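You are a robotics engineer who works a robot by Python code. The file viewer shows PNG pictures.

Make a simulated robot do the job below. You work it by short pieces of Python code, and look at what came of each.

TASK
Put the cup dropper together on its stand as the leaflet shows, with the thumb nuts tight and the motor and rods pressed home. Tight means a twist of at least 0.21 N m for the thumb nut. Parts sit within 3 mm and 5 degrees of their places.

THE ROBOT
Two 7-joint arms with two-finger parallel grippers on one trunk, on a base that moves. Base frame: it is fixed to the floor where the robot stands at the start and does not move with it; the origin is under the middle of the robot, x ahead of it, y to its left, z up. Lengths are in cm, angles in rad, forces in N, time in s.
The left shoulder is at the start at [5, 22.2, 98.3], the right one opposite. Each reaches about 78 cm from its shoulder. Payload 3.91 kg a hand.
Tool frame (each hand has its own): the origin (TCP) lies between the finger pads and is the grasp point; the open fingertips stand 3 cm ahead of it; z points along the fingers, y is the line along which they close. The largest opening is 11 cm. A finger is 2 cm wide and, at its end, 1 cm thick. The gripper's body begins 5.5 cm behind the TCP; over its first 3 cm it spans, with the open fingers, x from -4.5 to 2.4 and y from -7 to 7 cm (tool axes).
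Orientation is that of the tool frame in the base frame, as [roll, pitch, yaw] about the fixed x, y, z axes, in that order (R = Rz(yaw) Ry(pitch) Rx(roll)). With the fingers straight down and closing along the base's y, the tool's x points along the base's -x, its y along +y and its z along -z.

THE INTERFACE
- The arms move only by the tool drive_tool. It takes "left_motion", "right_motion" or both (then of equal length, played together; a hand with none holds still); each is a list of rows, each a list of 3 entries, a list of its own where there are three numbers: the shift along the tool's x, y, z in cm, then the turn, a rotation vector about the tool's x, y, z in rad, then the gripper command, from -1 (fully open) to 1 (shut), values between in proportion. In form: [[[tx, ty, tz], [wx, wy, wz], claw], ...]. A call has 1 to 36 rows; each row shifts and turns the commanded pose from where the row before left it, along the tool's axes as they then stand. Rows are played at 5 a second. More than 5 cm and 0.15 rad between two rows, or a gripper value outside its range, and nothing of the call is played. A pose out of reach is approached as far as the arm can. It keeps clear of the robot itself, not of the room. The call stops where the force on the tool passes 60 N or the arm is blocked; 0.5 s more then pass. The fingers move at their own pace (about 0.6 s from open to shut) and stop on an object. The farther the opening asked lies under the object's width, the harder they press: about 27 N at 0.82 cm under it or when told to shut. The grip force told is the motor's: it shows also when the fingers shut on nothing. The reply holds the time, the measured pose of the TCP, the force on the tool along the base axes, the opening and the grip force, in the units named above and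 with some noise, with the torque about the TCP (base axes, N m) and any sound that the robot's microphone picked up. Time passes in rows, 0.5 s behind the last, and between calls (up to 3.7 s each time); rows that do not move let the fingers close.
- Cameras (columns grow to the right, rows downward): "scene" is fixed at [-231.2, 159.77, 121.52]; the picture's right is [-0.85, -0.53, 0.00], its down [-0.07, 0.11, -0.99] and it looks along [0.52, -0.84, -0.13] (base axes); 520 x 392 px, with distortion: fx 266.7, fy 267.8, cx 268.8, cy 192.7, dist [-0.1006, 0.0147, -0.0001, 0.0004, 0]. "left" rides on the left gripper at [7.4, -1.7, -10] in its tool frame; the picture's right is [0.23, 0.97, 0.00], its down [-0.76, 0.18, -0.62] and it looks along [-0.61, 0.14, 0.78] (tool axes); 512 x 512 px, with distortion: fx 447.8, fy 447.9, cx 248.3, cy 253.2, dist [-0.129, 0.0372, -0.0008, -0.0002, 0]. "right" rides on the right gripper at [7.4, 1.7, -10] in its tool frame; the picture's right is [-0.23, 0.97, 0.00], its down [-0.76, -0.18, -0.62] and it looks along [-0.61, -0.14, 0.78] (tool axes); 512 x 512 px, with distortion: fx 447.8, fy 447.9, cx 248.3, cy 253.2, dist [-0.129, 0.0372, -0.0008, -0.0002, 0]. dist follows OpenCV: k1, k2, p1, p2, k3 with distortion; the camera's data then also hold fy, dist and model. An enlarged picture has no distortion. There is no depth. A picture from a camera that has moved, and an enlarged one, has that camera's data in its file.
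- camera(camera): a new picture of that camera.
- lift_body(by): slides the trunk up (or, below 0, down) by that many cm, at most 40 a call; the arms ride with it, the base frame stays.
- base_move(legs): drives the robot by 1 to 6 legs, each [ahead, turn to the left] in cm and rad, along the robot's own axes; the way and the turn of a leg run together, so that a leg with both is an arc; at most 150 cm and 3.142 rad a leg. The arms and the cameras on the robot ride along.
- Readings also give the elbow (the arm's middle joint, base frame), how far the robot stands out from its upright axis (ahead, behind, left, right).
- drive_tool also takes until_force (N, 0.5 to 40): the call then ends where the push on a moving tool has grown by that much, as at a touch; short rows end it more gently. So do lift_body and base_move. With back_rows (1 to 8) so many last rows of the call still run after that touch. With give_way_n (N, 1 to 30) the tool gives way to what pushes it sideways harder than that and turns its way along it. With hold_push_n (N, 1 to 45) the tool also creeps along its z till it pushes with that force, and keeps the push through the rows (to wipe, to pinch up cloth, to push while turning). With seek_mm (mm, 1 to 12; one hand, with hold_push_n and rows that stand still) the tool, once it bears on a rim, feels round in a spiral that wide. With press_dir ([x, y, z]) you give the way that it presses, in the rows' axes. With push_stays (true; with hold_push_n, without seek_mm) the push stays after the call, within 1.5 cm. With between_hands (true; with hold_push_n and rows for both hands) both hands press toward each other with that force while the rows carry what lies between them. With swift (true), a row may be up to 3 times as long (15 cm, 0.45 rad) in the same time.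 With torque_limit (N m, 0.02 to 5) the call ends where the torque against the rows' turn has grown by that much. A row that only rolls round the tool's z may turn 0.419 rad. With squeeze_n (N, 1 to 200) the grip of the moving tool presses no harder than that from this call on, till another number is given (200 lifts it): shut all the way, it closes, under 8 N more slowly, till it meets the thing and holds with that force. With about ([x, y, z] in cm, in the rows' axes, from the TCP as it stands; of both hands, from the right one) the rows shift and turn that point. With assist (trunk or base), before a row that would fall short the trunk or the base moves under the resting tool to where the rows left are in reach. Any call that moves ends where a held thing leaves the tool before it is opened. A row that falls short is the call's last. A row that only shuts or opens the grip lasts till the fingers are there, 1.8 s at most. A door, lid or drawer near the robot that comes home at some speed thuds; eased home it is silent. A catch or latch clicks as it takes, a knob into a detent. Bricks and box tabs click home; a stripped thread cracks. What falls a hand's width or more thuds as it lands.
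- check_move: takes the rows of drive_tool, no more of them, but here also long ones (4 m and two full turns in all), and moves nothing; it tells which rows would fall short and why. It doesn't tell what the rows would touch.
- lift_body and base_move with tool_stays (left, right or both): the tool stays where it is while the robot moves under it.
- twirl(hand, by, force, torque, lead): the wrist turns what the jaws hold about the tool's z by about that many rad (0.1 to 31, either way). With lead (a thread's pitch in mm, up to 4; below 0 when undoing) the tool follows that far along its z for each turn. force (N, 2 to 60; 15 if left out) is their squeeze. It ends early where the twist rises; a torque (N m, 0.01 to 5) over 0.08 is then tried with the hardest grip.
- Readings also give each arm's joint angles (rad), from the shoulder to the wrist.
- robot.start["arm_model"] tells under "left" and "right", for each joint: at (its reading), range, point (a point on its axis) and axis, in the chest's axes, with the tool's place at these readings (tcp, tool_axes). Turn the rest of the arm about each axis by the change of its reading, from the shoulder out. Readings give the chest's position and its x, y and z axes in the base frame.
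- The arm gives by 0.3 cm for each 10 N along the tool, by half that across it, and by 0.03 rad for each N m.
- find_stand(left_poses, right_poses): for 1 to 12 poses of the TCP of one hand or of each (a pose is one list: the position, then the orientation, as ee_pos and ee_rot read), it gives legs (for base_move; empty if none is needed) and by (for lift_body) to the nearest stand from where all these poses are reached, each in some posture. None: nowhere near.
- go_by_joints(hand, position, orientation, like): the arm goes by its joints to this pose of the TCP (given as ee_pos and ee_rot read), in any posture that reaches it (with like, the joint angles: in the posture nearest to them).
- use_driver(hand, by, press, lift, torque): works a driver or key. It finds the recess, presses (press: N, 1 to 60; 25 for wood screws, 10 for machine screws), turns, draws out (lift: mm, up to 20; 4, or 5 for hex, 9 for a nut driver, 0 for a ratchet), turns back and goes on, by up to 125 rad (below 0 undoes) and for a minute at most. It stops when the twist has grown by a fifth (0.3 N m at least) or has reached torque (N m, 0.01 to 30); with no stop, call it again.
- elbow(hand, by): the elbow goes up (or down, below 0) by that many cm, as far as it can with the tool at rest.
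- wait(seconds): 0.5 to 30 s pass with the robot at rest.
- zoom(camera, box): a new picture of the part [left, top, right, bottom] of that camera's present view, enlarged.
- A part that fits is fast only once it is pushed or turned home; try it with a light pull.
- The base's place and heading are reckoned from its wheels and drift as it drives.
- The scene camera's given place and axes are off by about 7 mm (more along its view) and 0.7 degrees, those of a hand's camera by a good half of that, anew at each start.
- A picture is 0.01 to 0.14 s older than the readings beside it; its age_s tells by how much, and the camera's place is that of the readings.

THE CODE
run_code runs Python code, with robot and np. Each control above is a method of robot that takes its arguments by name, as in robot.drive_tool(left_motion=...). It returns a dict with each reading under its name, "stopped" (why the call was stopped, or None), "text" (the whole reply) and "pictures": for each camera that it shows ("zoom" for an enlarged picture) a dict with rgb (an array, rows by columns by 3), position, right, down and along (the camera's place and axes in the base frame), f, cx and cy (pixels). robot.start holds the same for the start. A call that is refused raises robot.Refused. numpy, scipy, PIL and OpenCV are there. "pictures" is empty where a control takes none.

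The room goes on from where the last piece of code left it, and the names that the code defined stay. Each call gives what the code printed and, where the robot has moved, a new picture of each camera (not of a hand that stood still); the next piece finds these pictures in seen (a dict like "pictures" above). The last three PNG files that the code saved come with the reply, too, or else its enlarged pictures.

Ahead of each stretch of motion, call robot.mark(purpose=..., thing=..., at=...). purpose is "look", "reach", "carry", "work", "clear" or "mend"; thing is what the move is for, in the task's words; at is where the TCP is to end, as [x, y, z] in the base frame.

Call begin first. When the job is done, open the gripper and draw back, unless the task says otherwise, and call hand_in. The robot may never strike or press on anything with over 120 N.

Request:
begin()

```text
The code runs in /workdir/runs/start0.
time: 0.0
left_ee_pos: [36.74, 16.76, 116.84]
left_ee_rot: [3.142, 0.001, -3.139]
left_wrist_force: [0.2, 0.1, 0.5]
left_ft_torque: [0.02, 0.01, -0.01]
left_gripper_width: 10.99
left_grasp_force: 0.1
left_joint angles: [2.667, 0.478, -1.96, 1.276, -0.693, 2.011, -2.335]
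left_elbow: [18.0, 34.49, 122.24]
right_ee_pos: [31.84, -12.4, 119.48]
right_ee_rot: [3.141, -0.001, 3.141]
right_wrist_force: [0.6, 0.2, -0.2]
right_ft_torque: [-0.01, 0.03, 0.02]
right_gripper_width: 11.0
right_grasp_force: 0.1
right_joint angles: [2.793, 0.386, -1.976, 1.288, -0.525, 2.011, -2.234]
right_elbow: [15.49, -31.83, 124.68]
trunk travel left (down, up): [-22.5, 25.7]
robot x, y, heading: [0.21, -0.19, 0.002]
stands out: [41.5, 29.3, 41.6, 39.0]
chest position: [0.05, -0.1, 98.3]
chest axes: [[1.0, 0.0, 0.0], [0.0, 1.0, 0.0], [0.0, 0.0, 1.0]]
at 0 s; pictures: scene, right, left
```

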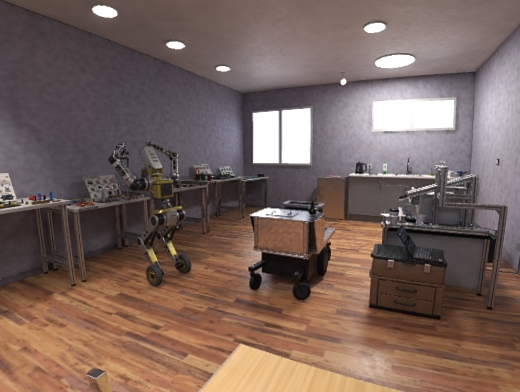

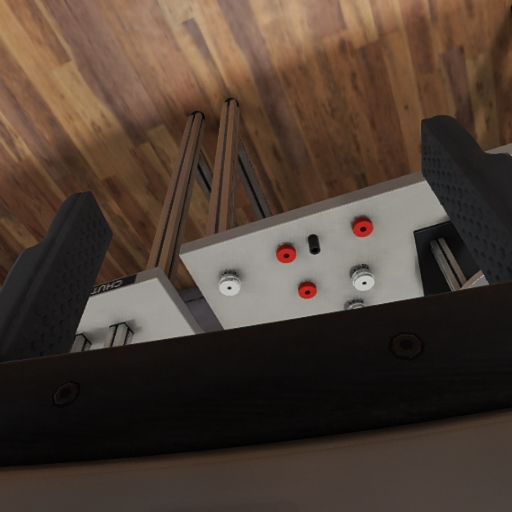

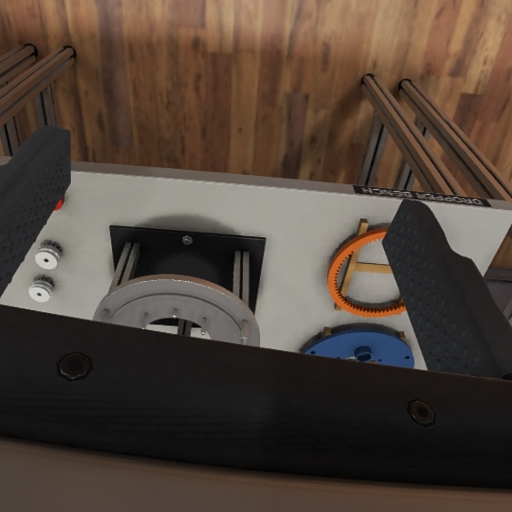

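```python
import PIL.Image as I, json
print({k:(v if k!='pictures' else None) for k,v in robot.start.items() if k not in('pictures','text')})
for k,p in robot.start['pictures'].items():
    print(k,{a:b for a,b in p.items() if a!='rgb'})
r=robot.zoom(camera='scene',box=[50,130,180,260])
r=robot.zoom(camera='scene',box=[70,165,135,230])
r=robot.zoom(camera='scene',box=[0,130,280,310])
```

```text
{'stopped': None, 'time': 0.0, 'left_ee_pos': [36.74, 16.76, 116.84], 'left_ee_rot': [3.142, 0.001, -3.139], 'left_wrist_force': [0.2, 0.1, 0.5], 'left_ft_torque': [0.02, 0.01, -0.01], 'left_gripper_width': 10.99, 'left_grasp_force': 0.1, 'left_joint angles': [2.667, 0.478, -1.96, 1.276, -0.693, 2.011, -2.335], 'left_elbow': [18.0, 34.49, 122.24], 'right_ee_pos': [31.84, -12.4, 119.48], 'right_ee_rot': [3.141, -0.001, 3.141], 'right_wrist_force': [0.6, 0.2, -0.2], 'right_ft_torque': [-0.01, 0.03, 0.02], 'right_gripper_width': 11.0, 'right_grasp_force': 0.1, 'right_joint angles': [2.793, 0.386, -1.976, 1.288, -0.525, 2.011, -2.234], 'right_elbow': [15.49, -31.83, 124.68], 'trunk travel left (down, up)': [-22.5, 25.7], 'robot x, y, heading': [0.21, -0.19, 0.002], 'stands out': [41.5, 29.3, 41.6, 39.0], 'chest position': [0.05, -0.1, 98.3], 'chest axes': [[1.0, 0.0, 0.0], [0.0, 1.0, 0.0], [0.0, 0.0, 1.0]], 'arm_model': {'left': {'at': [2.66686, 0.47874, -1.96035, 1.27636, -0.69307, 2.00992, -2.33595], 'range': [[-1.15192, 2.96706], [-0.40143, 2.56563], [-2.56563, 2.56563], [0.03491, 2.51327], [-2.86234, 2.86234], [-2.00713, 2.00713], [-3.00197, 3.00197]], 'point': [[5.0, 15.78, 0.0], [5.0, 22.22, 0.0], [8.62, 26.34, 7.05], [18.14, 34.29, 23.9], [24.39, 29.64, 29.22], [36.68, 16.87, 37.56], [36.68, 16.87, 32.06]], 'axis': [[0.0, -1.0, 0.0], [-0.8894, 0.0, 0.4571], [-0.4057, -0.4607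, -0.7894], [0.7428, 0.3371, -0.5785], [-0.6274, 0.652, -0.4257], [0.7207, 0.6932, -0.0005], [-0.0001, 0.0007, 1.0]], 'slides': [False, False, False, False, False, False, False], 'tcp': [36.68, 16.86, 18.56], 'tool_axes': [[-1.0, -0.0009, -0.0001], [-0.0009, 1.0, -0.0007], [0.0001, -0.0007, -1.0]]}, 'right': {'at': [2.792, 0.38572, -1.97554, 1.28805, -0.52552, 2.00992, -2.23455], 'range': [[-1.15192, 2.96706], [-0.40143, 2.56563], [-2.56563, 2.56563], [0.03491, 2.51327], [-2.86234, 2.86234], [-2.00713, 2.00713], [-3.00197, 3.00197]], 'point': [[5.0, -15.78, 0.0], [5.0, -22.22, 0.0], [7.83, -25.58, 7.77], [15.42, -31.72, 26.29], [20.9, -26.35, 31.77], [31.82, -12.39, 40.1], [31.82, -12.38, 34.6]], 'axis': [[0.0, -1.0, 0.0], [0.9395, 0.0, -0.3425], [0.3174, -0.3763, 0.8705], [-0.8128, 0.3649, 0.4541], [0.5576, 0.7129, 0.4253], [-0.7876, 0.6161, 0.0], [0.0001, 0.0001, -1.0]], 'slides': [False, False, False, False, False, False, False], 'tcp': [31.82, -12.38, 21.1], 'tool_axes': [[-1.0, 0.0001, -0.0001], [0.0001, 1.0, 0.0001], [0.0001, 0.0001, -1.0]]}}}
scene {'position': array([-231.2 ,  159.77,  121.52]), 'right': array([-0.8486, -0.529 ,  0.    ]), 'down': array([-0.0682,  0.1094, -0.9917]), 'along': array([ 0.5246, -0.8415, -0.1289]), 'f': 266.7, 'cx': 268.8, 'cy': 192.7, 'fy': 267.8, 'dist': array([-1.006e-01,  1.470e-02, -1.000e-04,  4.000e-04,  0.000e+00]), 'model': 'radial', 'age_s': 0.046}
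right {'position': array([ 24.4 , -10.7 , 129.48]), 'right': array([2.268e-01, 9.739e-01, 5.000e-04]), 'down': array([ 0.7607, -0.1775,  0.6244]), 'along': array([ 0.6082, -0.1412, -0.7811]), 'f': 447.8, 'cx': 248.3, 'cy': 253.2, 'fy': 447.9, 'dist': array([-0.129 ,  0.0372, -0.0008, -0.0002,  0.    ]), 'model': 'radial', 'age_s': 0.024}
left {'position': array([ 29.32,  15.14, 126.84]), 'right': array([-2.272e-01,  9.738e-01, -1.000e-04]), 'down': array([0.7619, 0.1778, 0.6228]), 'along': array([ 0.6065,  0.1415, -0.7823]), 'f': 447.8, 'cx': 248.3, 'cy': 253.2, 'fy': 447.9, 'dist': array([-0.129 ,  0.0372, -0.0008, -0.0002,  0.    ]), 'model': 'radial', 'age_s': 0.029}
at 0 s; pictures: 002_zoom.png, 003_zoom.png, 004_zoom.png
```

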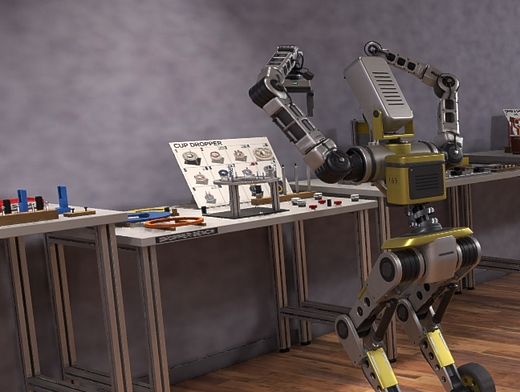

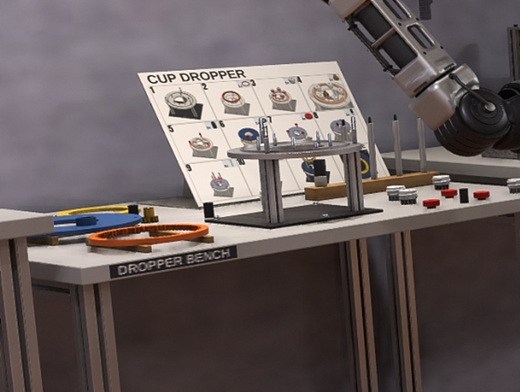

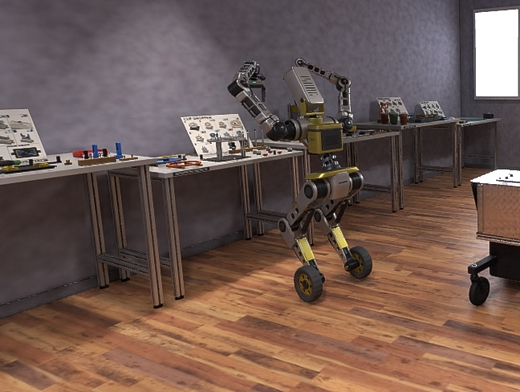

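```python
import cv2
def save(p,name,rot=False,scale=1):
    im=I.fromarray(np.asarray(p['rgb']).astype('uint8'))
    if rot: im=im.rotate(180)
    if scale!=1: im=im.resize((int(im.width*scale),int(im.height*scale)),I.LANCZOS)
    im.save(name)
def Z(cam,box):
    return robot.zoom(camera=cam,box=[float(b) for b in box])['pictures']['zoom']
z1=Z('scene',[84,170,124,200]); save(z1,'a.png',scale=2)
print({a:b for a,b in z1.items() if a!='rgb'}, z1['rgb'].shape)
z2=Z('left',[80,170,290,380]); save(z2,'b.png',True,2)
z3=Z('right',[200,150,460,410]); save(z3,'c.png',True,2)
```

```text
{'position': array([-231.2 ,  159.77,  121.52]), 'right': array([-0.8486, -0.529 ,  0.    ]), 'down': array([-0.0682,  0.1094, -0.9917]), 'along': array([ 0.5246, -0.8415, -0.1289]), 'f': 3061.0, 'cx': 2235.3, 'cy': 288.5, 'age_s': 0.046} (392, 520, 3)
at 0 s; pictures: a.png, b.png, c.png
```

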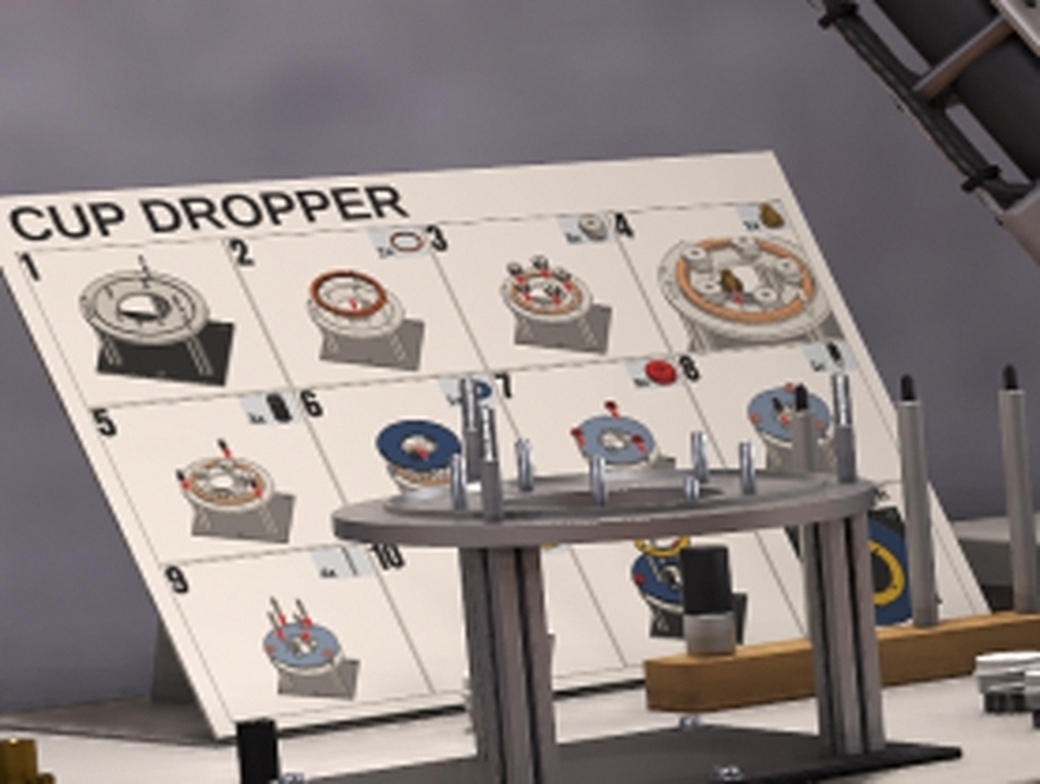

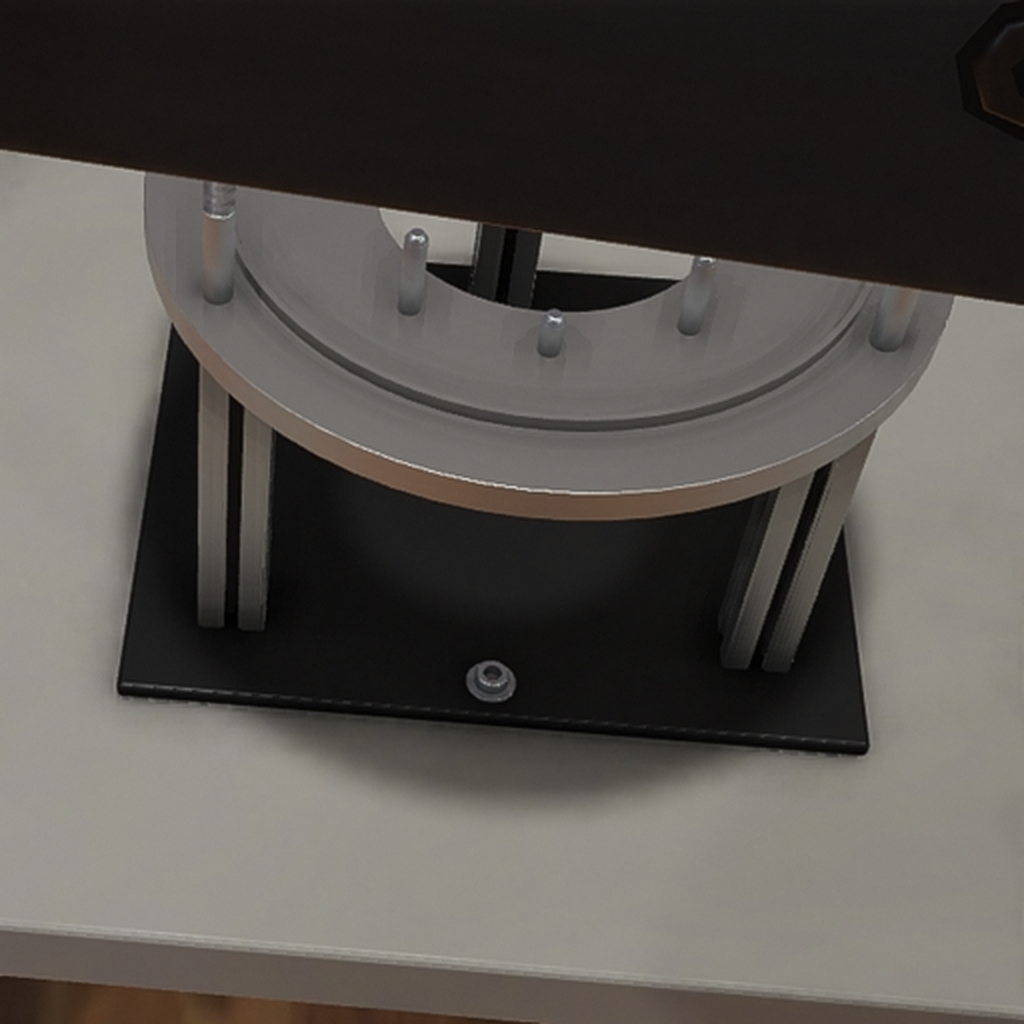

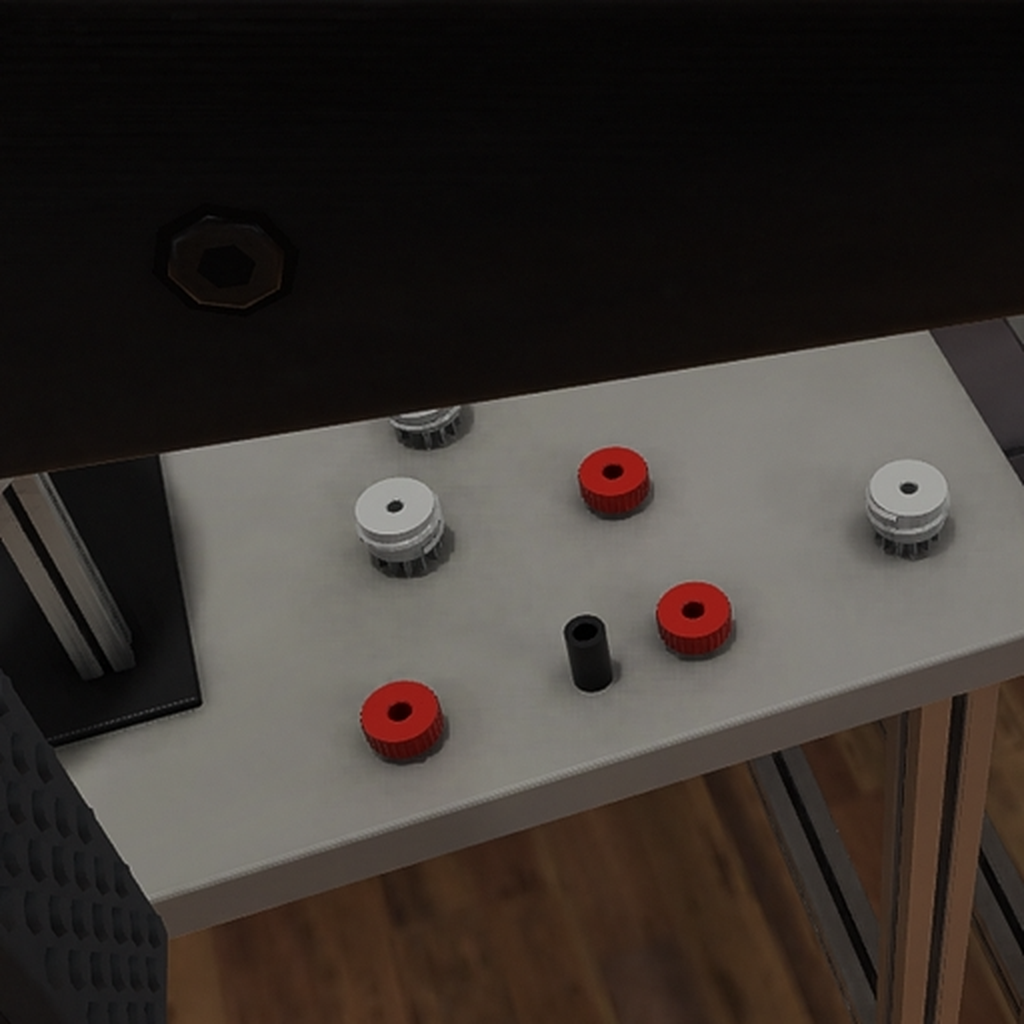

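```python
from scipy.spatial.transform import Rotation as Ro
from scipy.optimize import least_squares
np.set_printoptions(precision=3,suppress=True,linewidth=150)
def ray(p,u,v):
    f=p['f']; fy=p.get('fy',f)
    if 'dist' in p and p['dist'] is not None:
        K=np.array([[f,0,p['cx']],[0,fy,p['cy']],[0,0,1.]])
        x,y=cv2.undistortPointsIter(np.array([[[u,v]]],float),K,np.array(p['dist'],float),None,None,(3,50,1e-9))[0,0]
    else: x,y=(u-p['cx'])/f,(v-p['cy'])/fy
    d=x*np.array(p['right'])+y*np.array(p['down'])+np.array(p['along'])
    return np.array(p['position'],float),d/np.linalg.norm(d)
def proj(p,X):
    X=np.atleast_2d(np.array(X,float))-np.array(p['position'])
    z=X@np.array(p['along']); x=X@np.array(p['right'])/z; y=X@np.array(p['down'])/z
    if 'dist' in p and p['dist'] is not None:
        k1,k2,p1,p2,k3=p['dist']; r2=x*x+y*y; s=1+k1*r2+k2*r2*r2+k3*r2**3
        x,y=x*s+2*p1*x*y+p2*(r2+2*x*x), y*s+p1*(r2+2*y*y)+2*p2*x*y
    return np.stack([p['f']*x+p['cx'],p.get('fy',p['f'])*y+p['cy']],1)
def onz(p,u,v,z):
    o,d=ray(p,u,v); return o+d*(z-o[2])/d[2]
def tri(*obs):
    A=np.zeros((3,3));b=np.zeros(3);rs=[ray(*o) for o in obs]
    for o,d in rs:
        M=np.eye(3)-np.outer(d,d);A+=M;b+=M@o
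    X=np.linalg.solve(A,b)
    return X,[round(float(np.linalg.norm(np.cross(X-o,d))),3) for o,d in rs]
S0=robot.start['pictures']
print('gear',tri((S0['left'],46,260),(S0['right'],364,283)))
print('gear2',tri((S0['left'],39,293),(S0['right'],364,283)))
def unrot(u,v,s=2,W=512): return (W-(u+.5)/s-.5, W-(v+.5)/s-.5)
print('screw',tri((z2,*unrot(491,680)),(z1,729/2,773/2)))
print('pin',tri((z2,*unrot(554,315)),(z1,692/2,480/2)))
print('plate corner',tri((z2,*unrot(868,745)),(z1,961/2,750/2)))
for z in (72,74,76,78):
  print(z,onz(z1,218/2,738/2,z),onz(z1,990/2,612/2,z), onz(S0['left'],250,181,z),onz(S0['right'],181,247,z))
```

```text
gear (array([73.791, -3.8  , 79.029]), [0.244, 0.244])
gear2 (array([74.052, -3.626, 82.078]), [2.581, 2.581])
screw (array([67.111, 13.994, 76.184]), [1.637, 1.637])
pin (array([67.724, 14.154, 90.108]), [1.597, 1.597])
plate corner (array([68.045,  2.856, 75.411]), [1.596, 1.596])
72 [124.201   9.224  72.   ] [139.243 -38.987  72.   ] [59.284 22.373 72.   ] [ 65.407 -31.479  72.   ]
74 [109.847  15.304  74.   ] [124.282 -30.959  74.   ] [58.191 22.11  74.   ] [ 63.98  -30.756  74.   ]
76 [95.493 21.384 76.   ] [109.321 -22.932  76.   ] [57.098 21.846 76.   ] [ 62.553 -30.033  76.   ]
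78 [81.139 27.464 78.   ] [ 94.359 -14.905  78.   ] [56.005 21.582 78.   ] [ 61.126 -29.31   78.   ]
at 0 s; pictures: none, as the robot has not moved
```

```python
ST=dict(robot.start)
def upd(r):
    for k,v in r.items():
        if k not in('pictures',): ST[k]=v
    return r
def pos(h): return np.array(ST[h+'_ee_pos'],float)
def rot(h): return Ro.from_euler('xyz',ST[h+'_ee_rot']).as_matrix()
RD=np.diag([-1.,1,-1])
def Rz(a): return Ro.from_rotvec([0,0,a]).as_matrix()
def Ry(a): return Ro.from_rotvec([0,a,0]).as_matrix()
def Rx(a): return Ro.from_rotvec([a,0,0]).as_matrix()
def down(yaw=0,pitch=0): return Rz(yaw)@Ry(-pitch)@RD
def eul(R): return Ro.from_matrix(R).as_euler('xyz').tolist()
GR={'left':-1.,'right':-1.}
def gw(w): return float(np.clip(1-2*w/11.,-1,1))
def mkrows(h,wps,p0=None,R0=None,g0=None,step=4.0,ast=0.13):
    """wps: list of dict(p,R,g,step,n)"""
    p=pos(h) if p0 is None else np.array(p0,float); R=rot(h) if R0 is None else R0
    g=GR[h] if g0 is None else g0
    rows=[]
    for w in wps:
        p1=np.array(w.get('p',p),float); R1=w.get('R',R); g1=w.get('g',g)
        rv=Ro.from_matrix(R.T@R1).as_rotvec()
        n=w.get('n') or max(1,int(np.ceil(max(np.linalg.norm(p1-p)/w.get('step',step),np.linalg.norm(rv)/w.get('ast',ast))-1e-6)))
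        for i in range(n):
            Rc=R@Ro.from_rotvec(rv*i/n).as_matrix()
            rows.append([(Rc.T@(p1-p)/n).tolist(),(rv/n).tolist(),float(g1)])
        p,R,g=p1,R1,g1
    return rows
def brief(r,hs=('left','right')):
    s='t=%.1f stopped=%s'%(r.get('time',0),r.get('stopped'))
    for h in hs:
        if h+'_ee_pos' in r:
            s+='\n %s p=%s rot=%s F=%s T=%s w=%s gf=%s'%(h,r[h+'_ee_pos'],r[h+'_ee_rot'],r[h+'_wrist_force'],r[h+'_ft_torque'],r[h+'_gripper_width'],r[h+'_grasp_force'])
    known=('time','left_','right_','trunk travel','robot x','stands out','chest ')
    ex=[l for l in r['text'].split('\n') if not l.startswith(known)]
    print(s, ('\n '+' | '.join(ex)) if ex else '')
def drive(h,rows,quiet=False,**kw):
    r=upd(robot.drive_tool(**{h+'_motion':rows},**kw)); GR[h]=rows[-1][2]
    if not quiet: brief(r,(h,))
    return r
def drive2(rl,rr,**kw):
    n=max(len(rl),len(rr))
    rl=rl+[[[0,0,0],[0,0,0],rl[-1][2]]]*(n-len(rl)); rr=rr+[[[0,0,0],[0,0,0],rr[-1][2]]]*(n-len(rr))
    r=upd(robot.drive_tool(left_motion=rl,right_motion=rr,**kw)); GR['left']=rl[-1][2];GR['right']=rr[-1][2]
    brief(r); return r
rl=mkrows('left',[dict(p=[50,20,118],R=down(0,0.40),n=5)])
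rr=mkrows('right',[dict(p=[50,-12,118],R=down(0.25,0.40),n=5)])
print(robot.check_move(left_motion=rl,right_motion=rr)['text'])
robot.mark(purpose='look',thing='leaflet',at=[50,20,118])
r=drive2(rl,rr)
L1=r['pictures']
print(r['text'])
```

```text
every row is in reach
t=1.6 stopped=None
 left p=[49.93, 19.96, 118.05] rot=[3.14, 0.394, 3.137] F=[-0.6, -1.0, -0.6] T=[0.01, -0.01, -0.02] w=10.99 gf=0.1
 right p=[49.96, -11.75, 117.87] rot=[-3.136, 0.399, -2.887] F=[0.0, 0.1, 0.8] T=[-0.02, 0.01, 0.0] w=11.0 gf=0.0 
 left joints allow a turn about the tool's z of: [0.349, -5.76] | right joints allow a turn about the tool's z of: [5.934, -0.349]
time: 1.6
left_ee_pos: [49.93, 19.96, 118.05]
left_ee_rot: [3.14, 0.394, 3.137]
left_wrist_force: [-0.6, -1.0, -0.6]
left_ft_torque: [0.01, -0.01, -0.02]
left_gripper_width: 10.99
left_grasp_force: 0.1
left_joint angles: [2.548, 0.426, -1.988, 1.031, -1.044, 1.717, -2.611]
left_elbow: [21.17, 32.74, 121.03]
right_ee_pos: [49.96, -11.75, 117.87]
right_ee_rot: [-3.136, 0.399, -2.887]
right_wrist_force: [0.0, 0.1, 0.8]
right_ft_torque: [-0.02, 0.01, 0.0]
right_gripper_width: 11.0
right_grasp_force: 0.0
right_joint angles: [2.536, 0.283, -1.983, 0.981, -0.913, 1.644, -2.749]
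right_elbow: [22.41, -28.57, 121.7]
left joints allow a turn about the tool's z of: [0.349, -5.76]
right joints allow a turn about the tool's z of: [5.934, -0.349]
trunk travel left (down, up): [-22.5, 25.7]
robot x, y, heading: [0.21, -0.19, 0.002]
stands out: [53.5, 29.3, 40.1, 36.1]
chest position: [0.04, -0.1, 98.33]
chest axes: [[1.0, 0.0, 0.0001], [0.0, 1.0, 0.0], [-0.0001, 0.0, 1.0]]
at 2 s; pictures: scene, right, left
```

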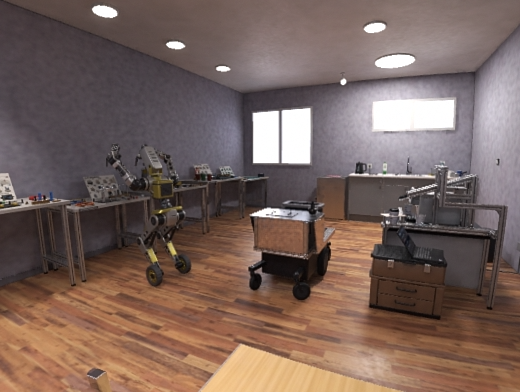

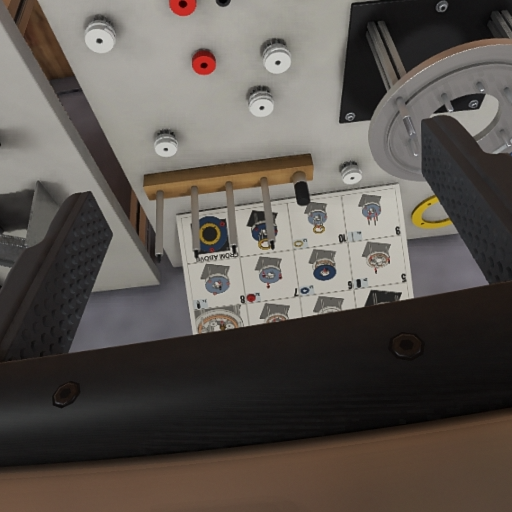

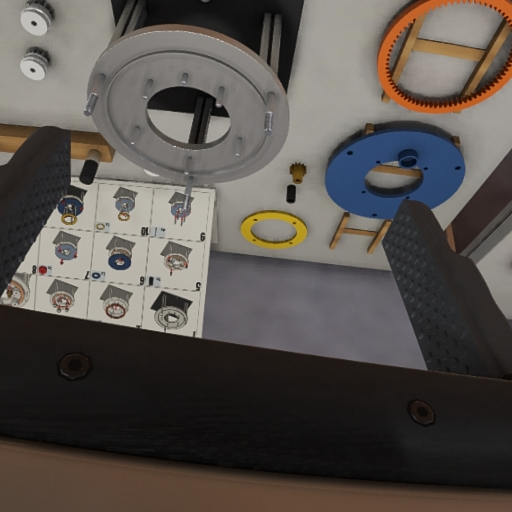

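```python
z=Z('left',[85,225,215,355]); save(z,'a.png',True,2)
z=Z('left',[0,225,125,350]); save(z,'b.png',True,2)
z=Z('right',[175,195,305,325]); save(z,'c.png',True,2)
```

```text
at 2 s; pictures: a.png, b.png, c.png
```

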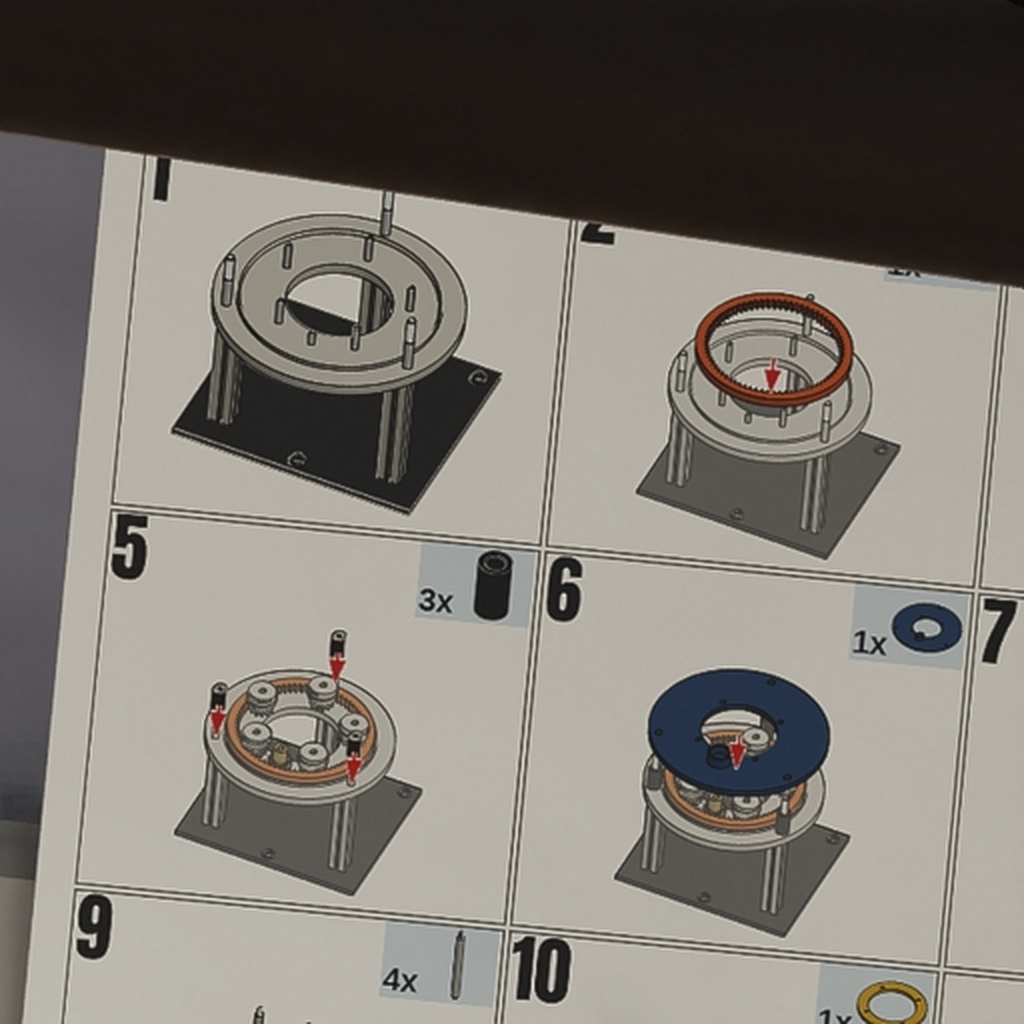

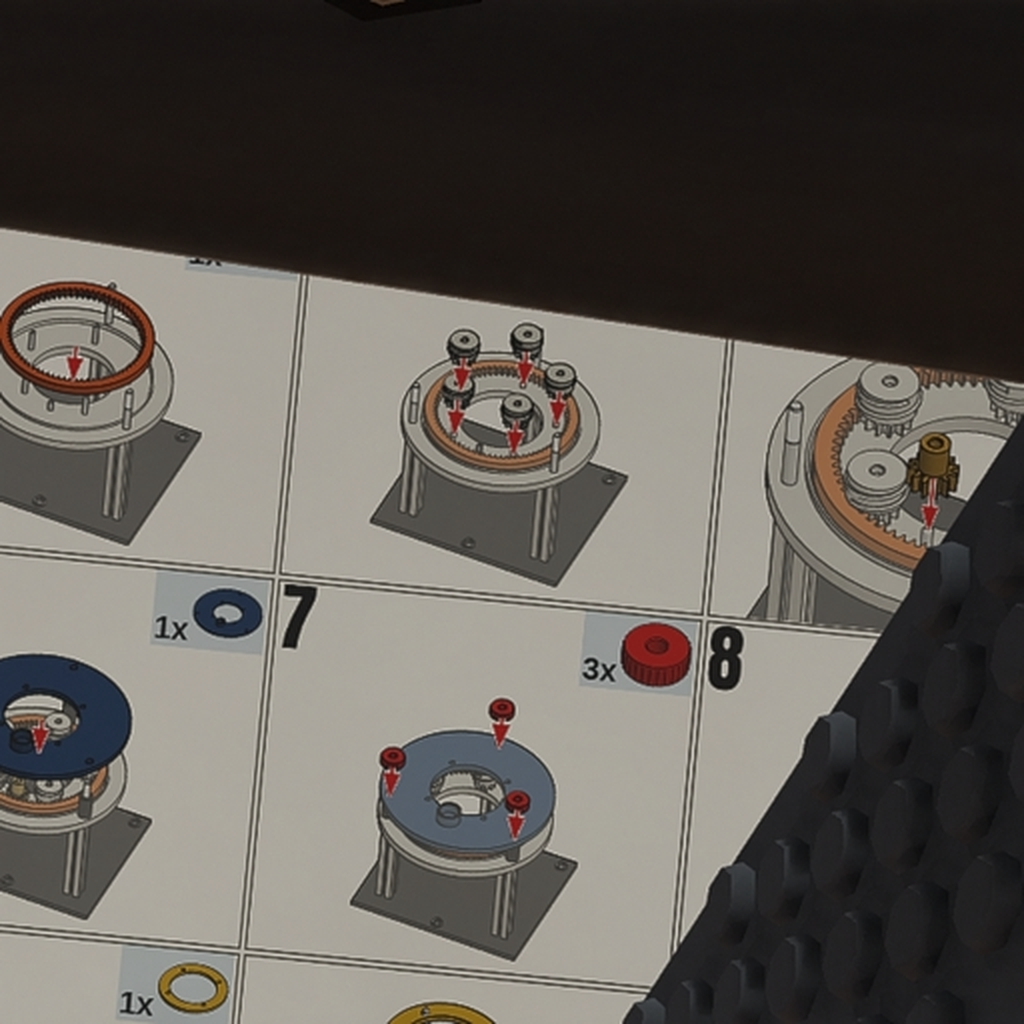

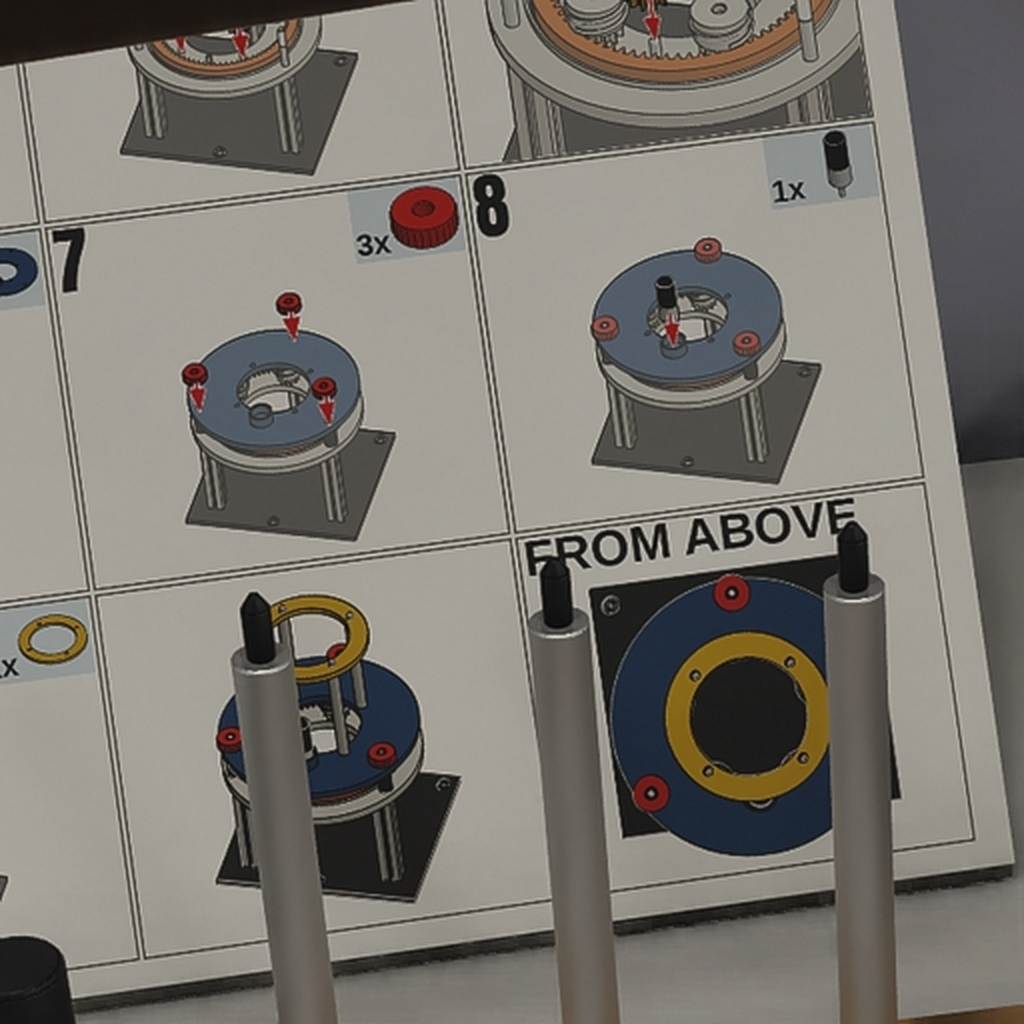

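```python
z=Z('right',[285,175,415,305]); save(z,'a.png',True,2)
z=Z('left',[75,15,295,235]); save(z,'b.png',True,2)
z=Z('left',[270,60,480,270]); save(z,'c.png',True,2)
```

```text
at 2 s; pictures: a.png, b.png, c.png
```

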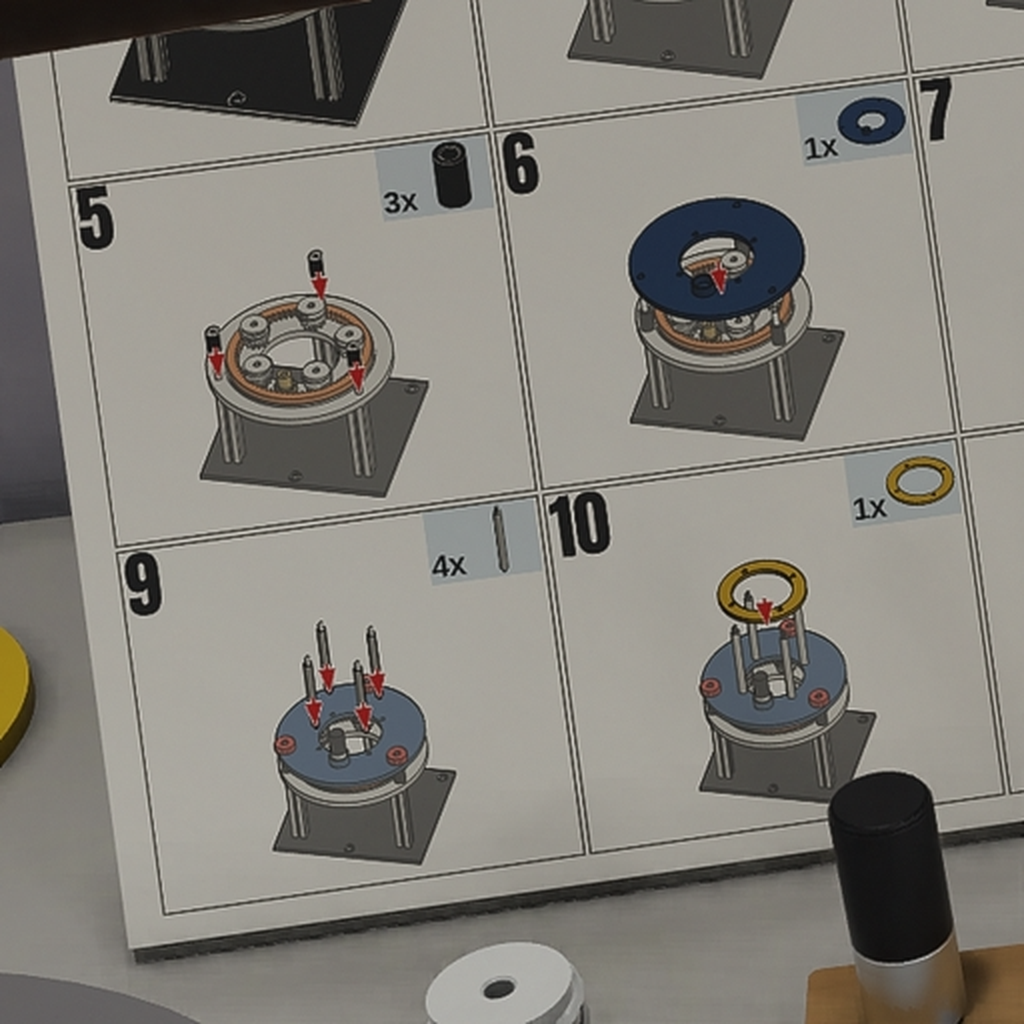

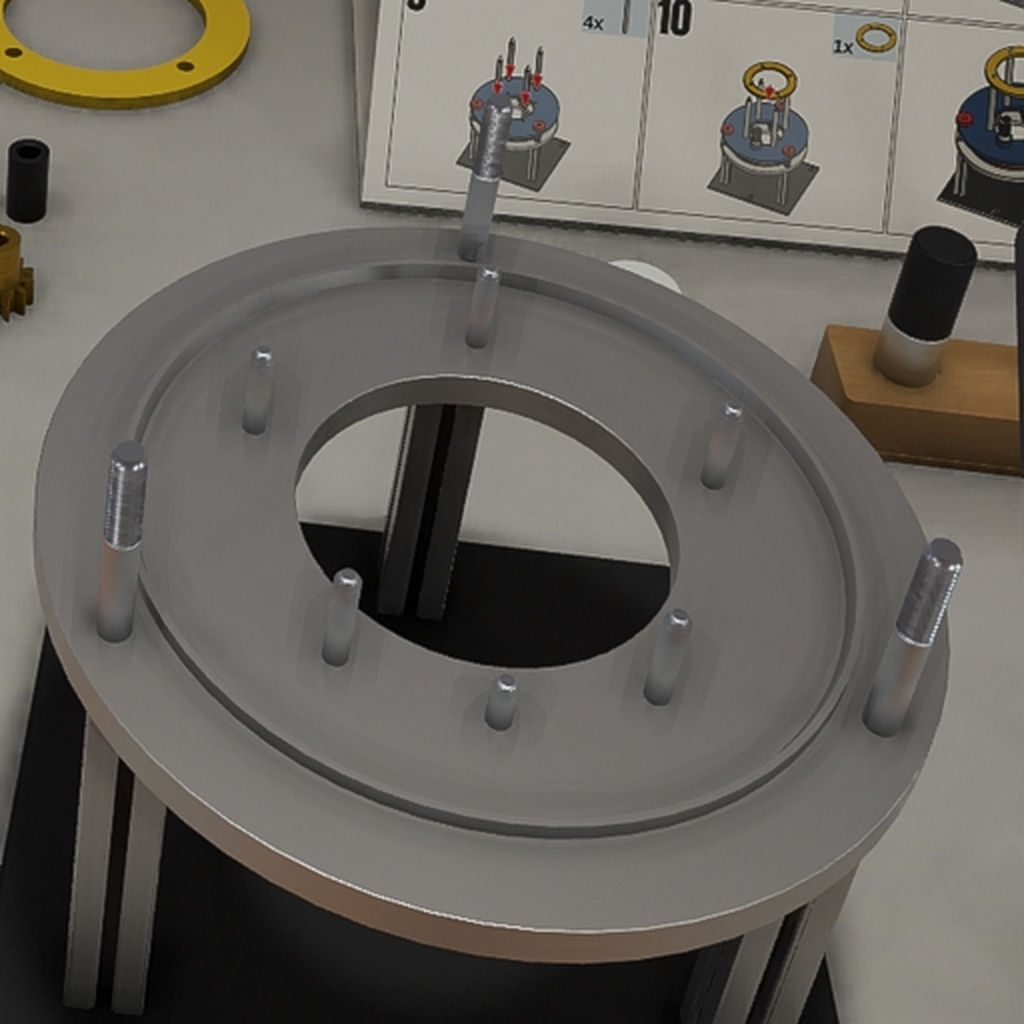

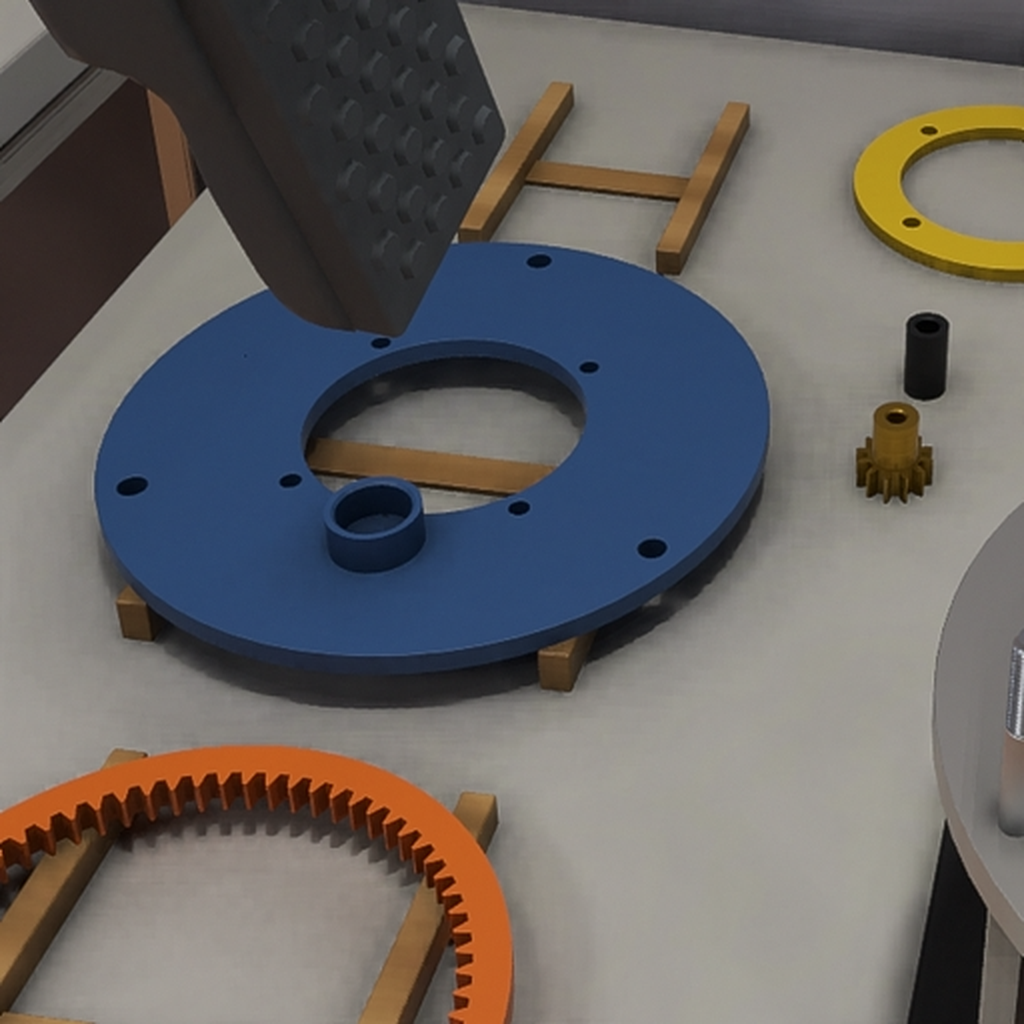

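```python
ZL={}
ZL['L_stand']=Z('left',[75,15,295,235]); ZL['L_blue']=Z('left',[270,60,480,270]); ZL['L_ring']=Z('left',[362,0,512,150]); ZL['L_yel']=Z('left',[220,150,330,260]); ZL['L_g']=Z('left',[0,0,190,190])
ZL['R_stand']=Z('right',[322,0,512,190]); ZL['R_rods']=Z('right',[140,110,370,340]); ZL['R_g']=Z('right',[70,0,300,230]); ZL['R_lf']=Z('right',[285,175,415,305])
save(ZL['R_stand'],'a.png',True,2);save(ZL['R_rods'],'b.png',True,2);save(ZL['R_g'],'c.png',True,2)
```

```text
at 2 s; pictures: a.png, b.png, c.png
```

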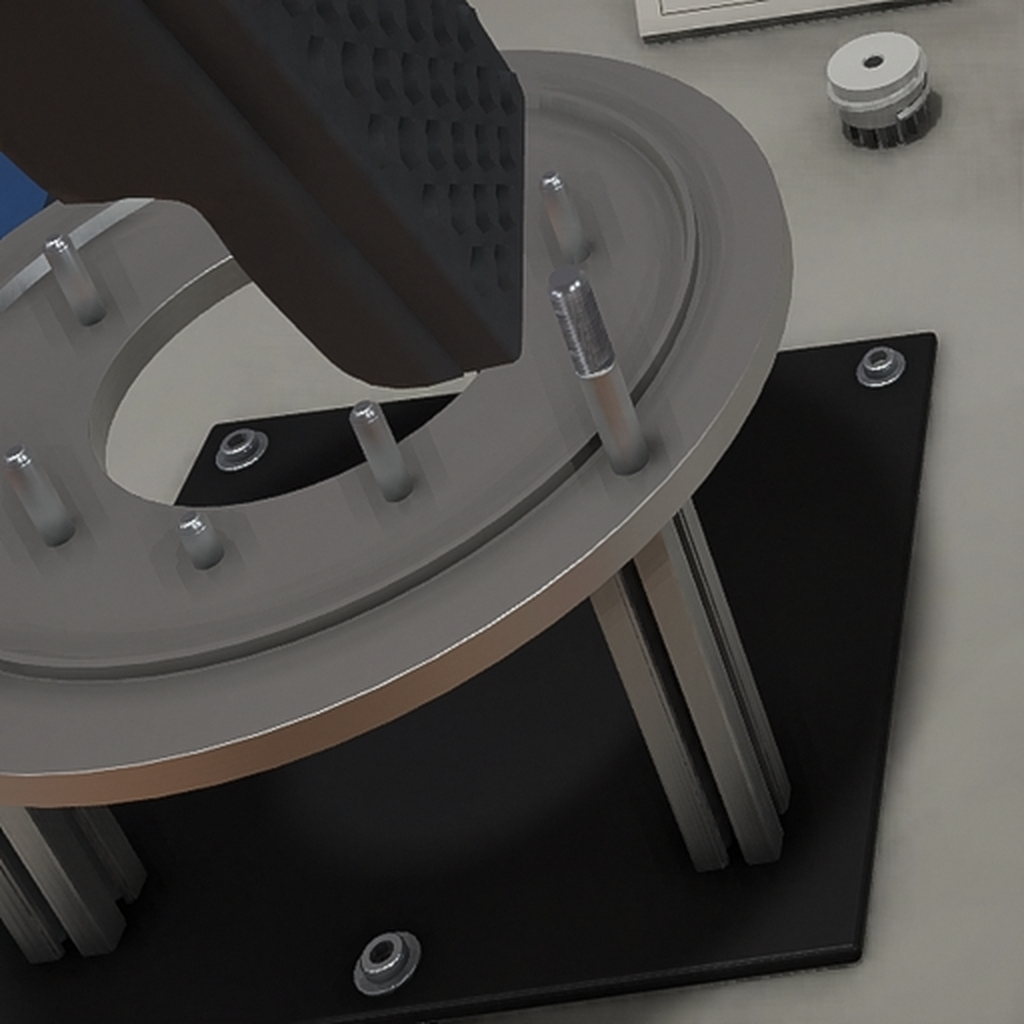

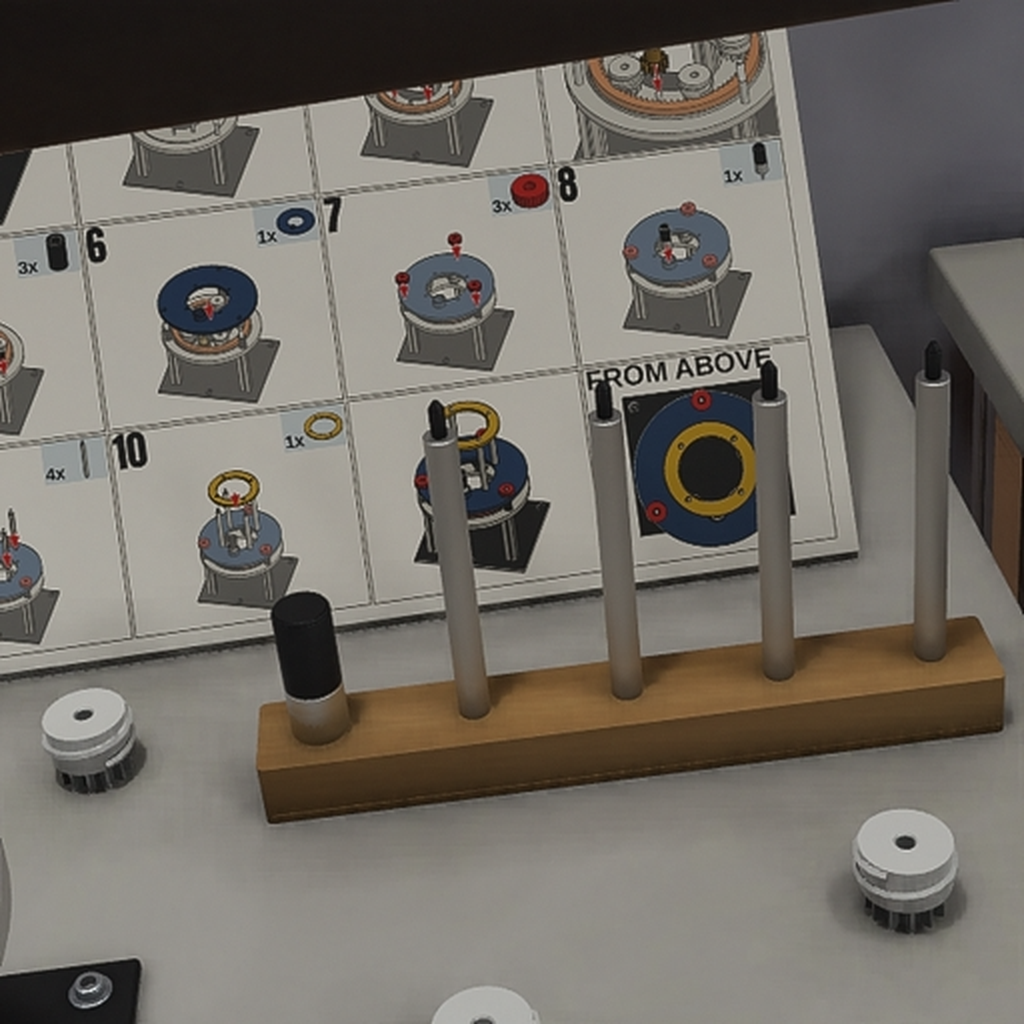

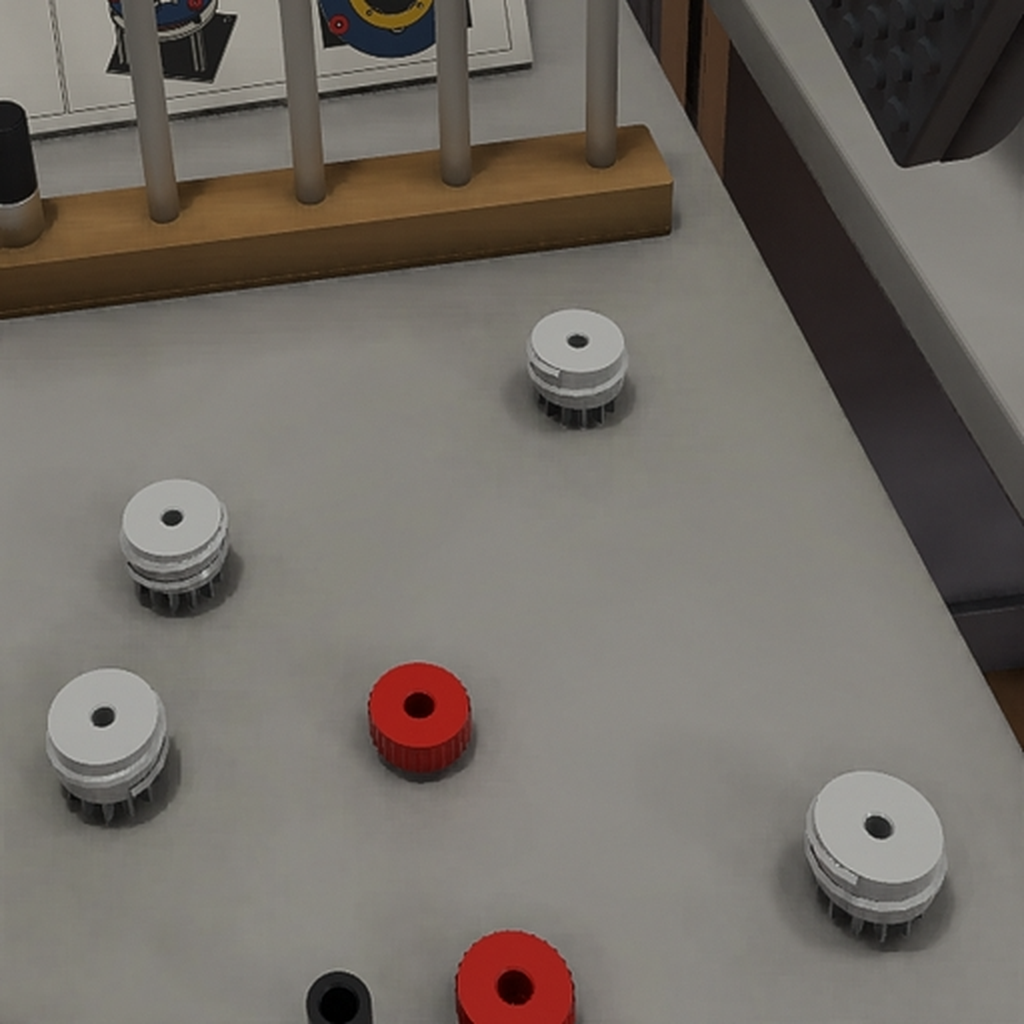

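```python
ZL['S']=Z('scene',[68,186,112,214])
save(ZL['L_yel'],'a.png',True,2);save(ZL['L_g'],'b.png',True,2);save(ZL['S'],'c.png',False,2)
```

```text
at 2 s; pictures: a.png, b.png, c.png
```

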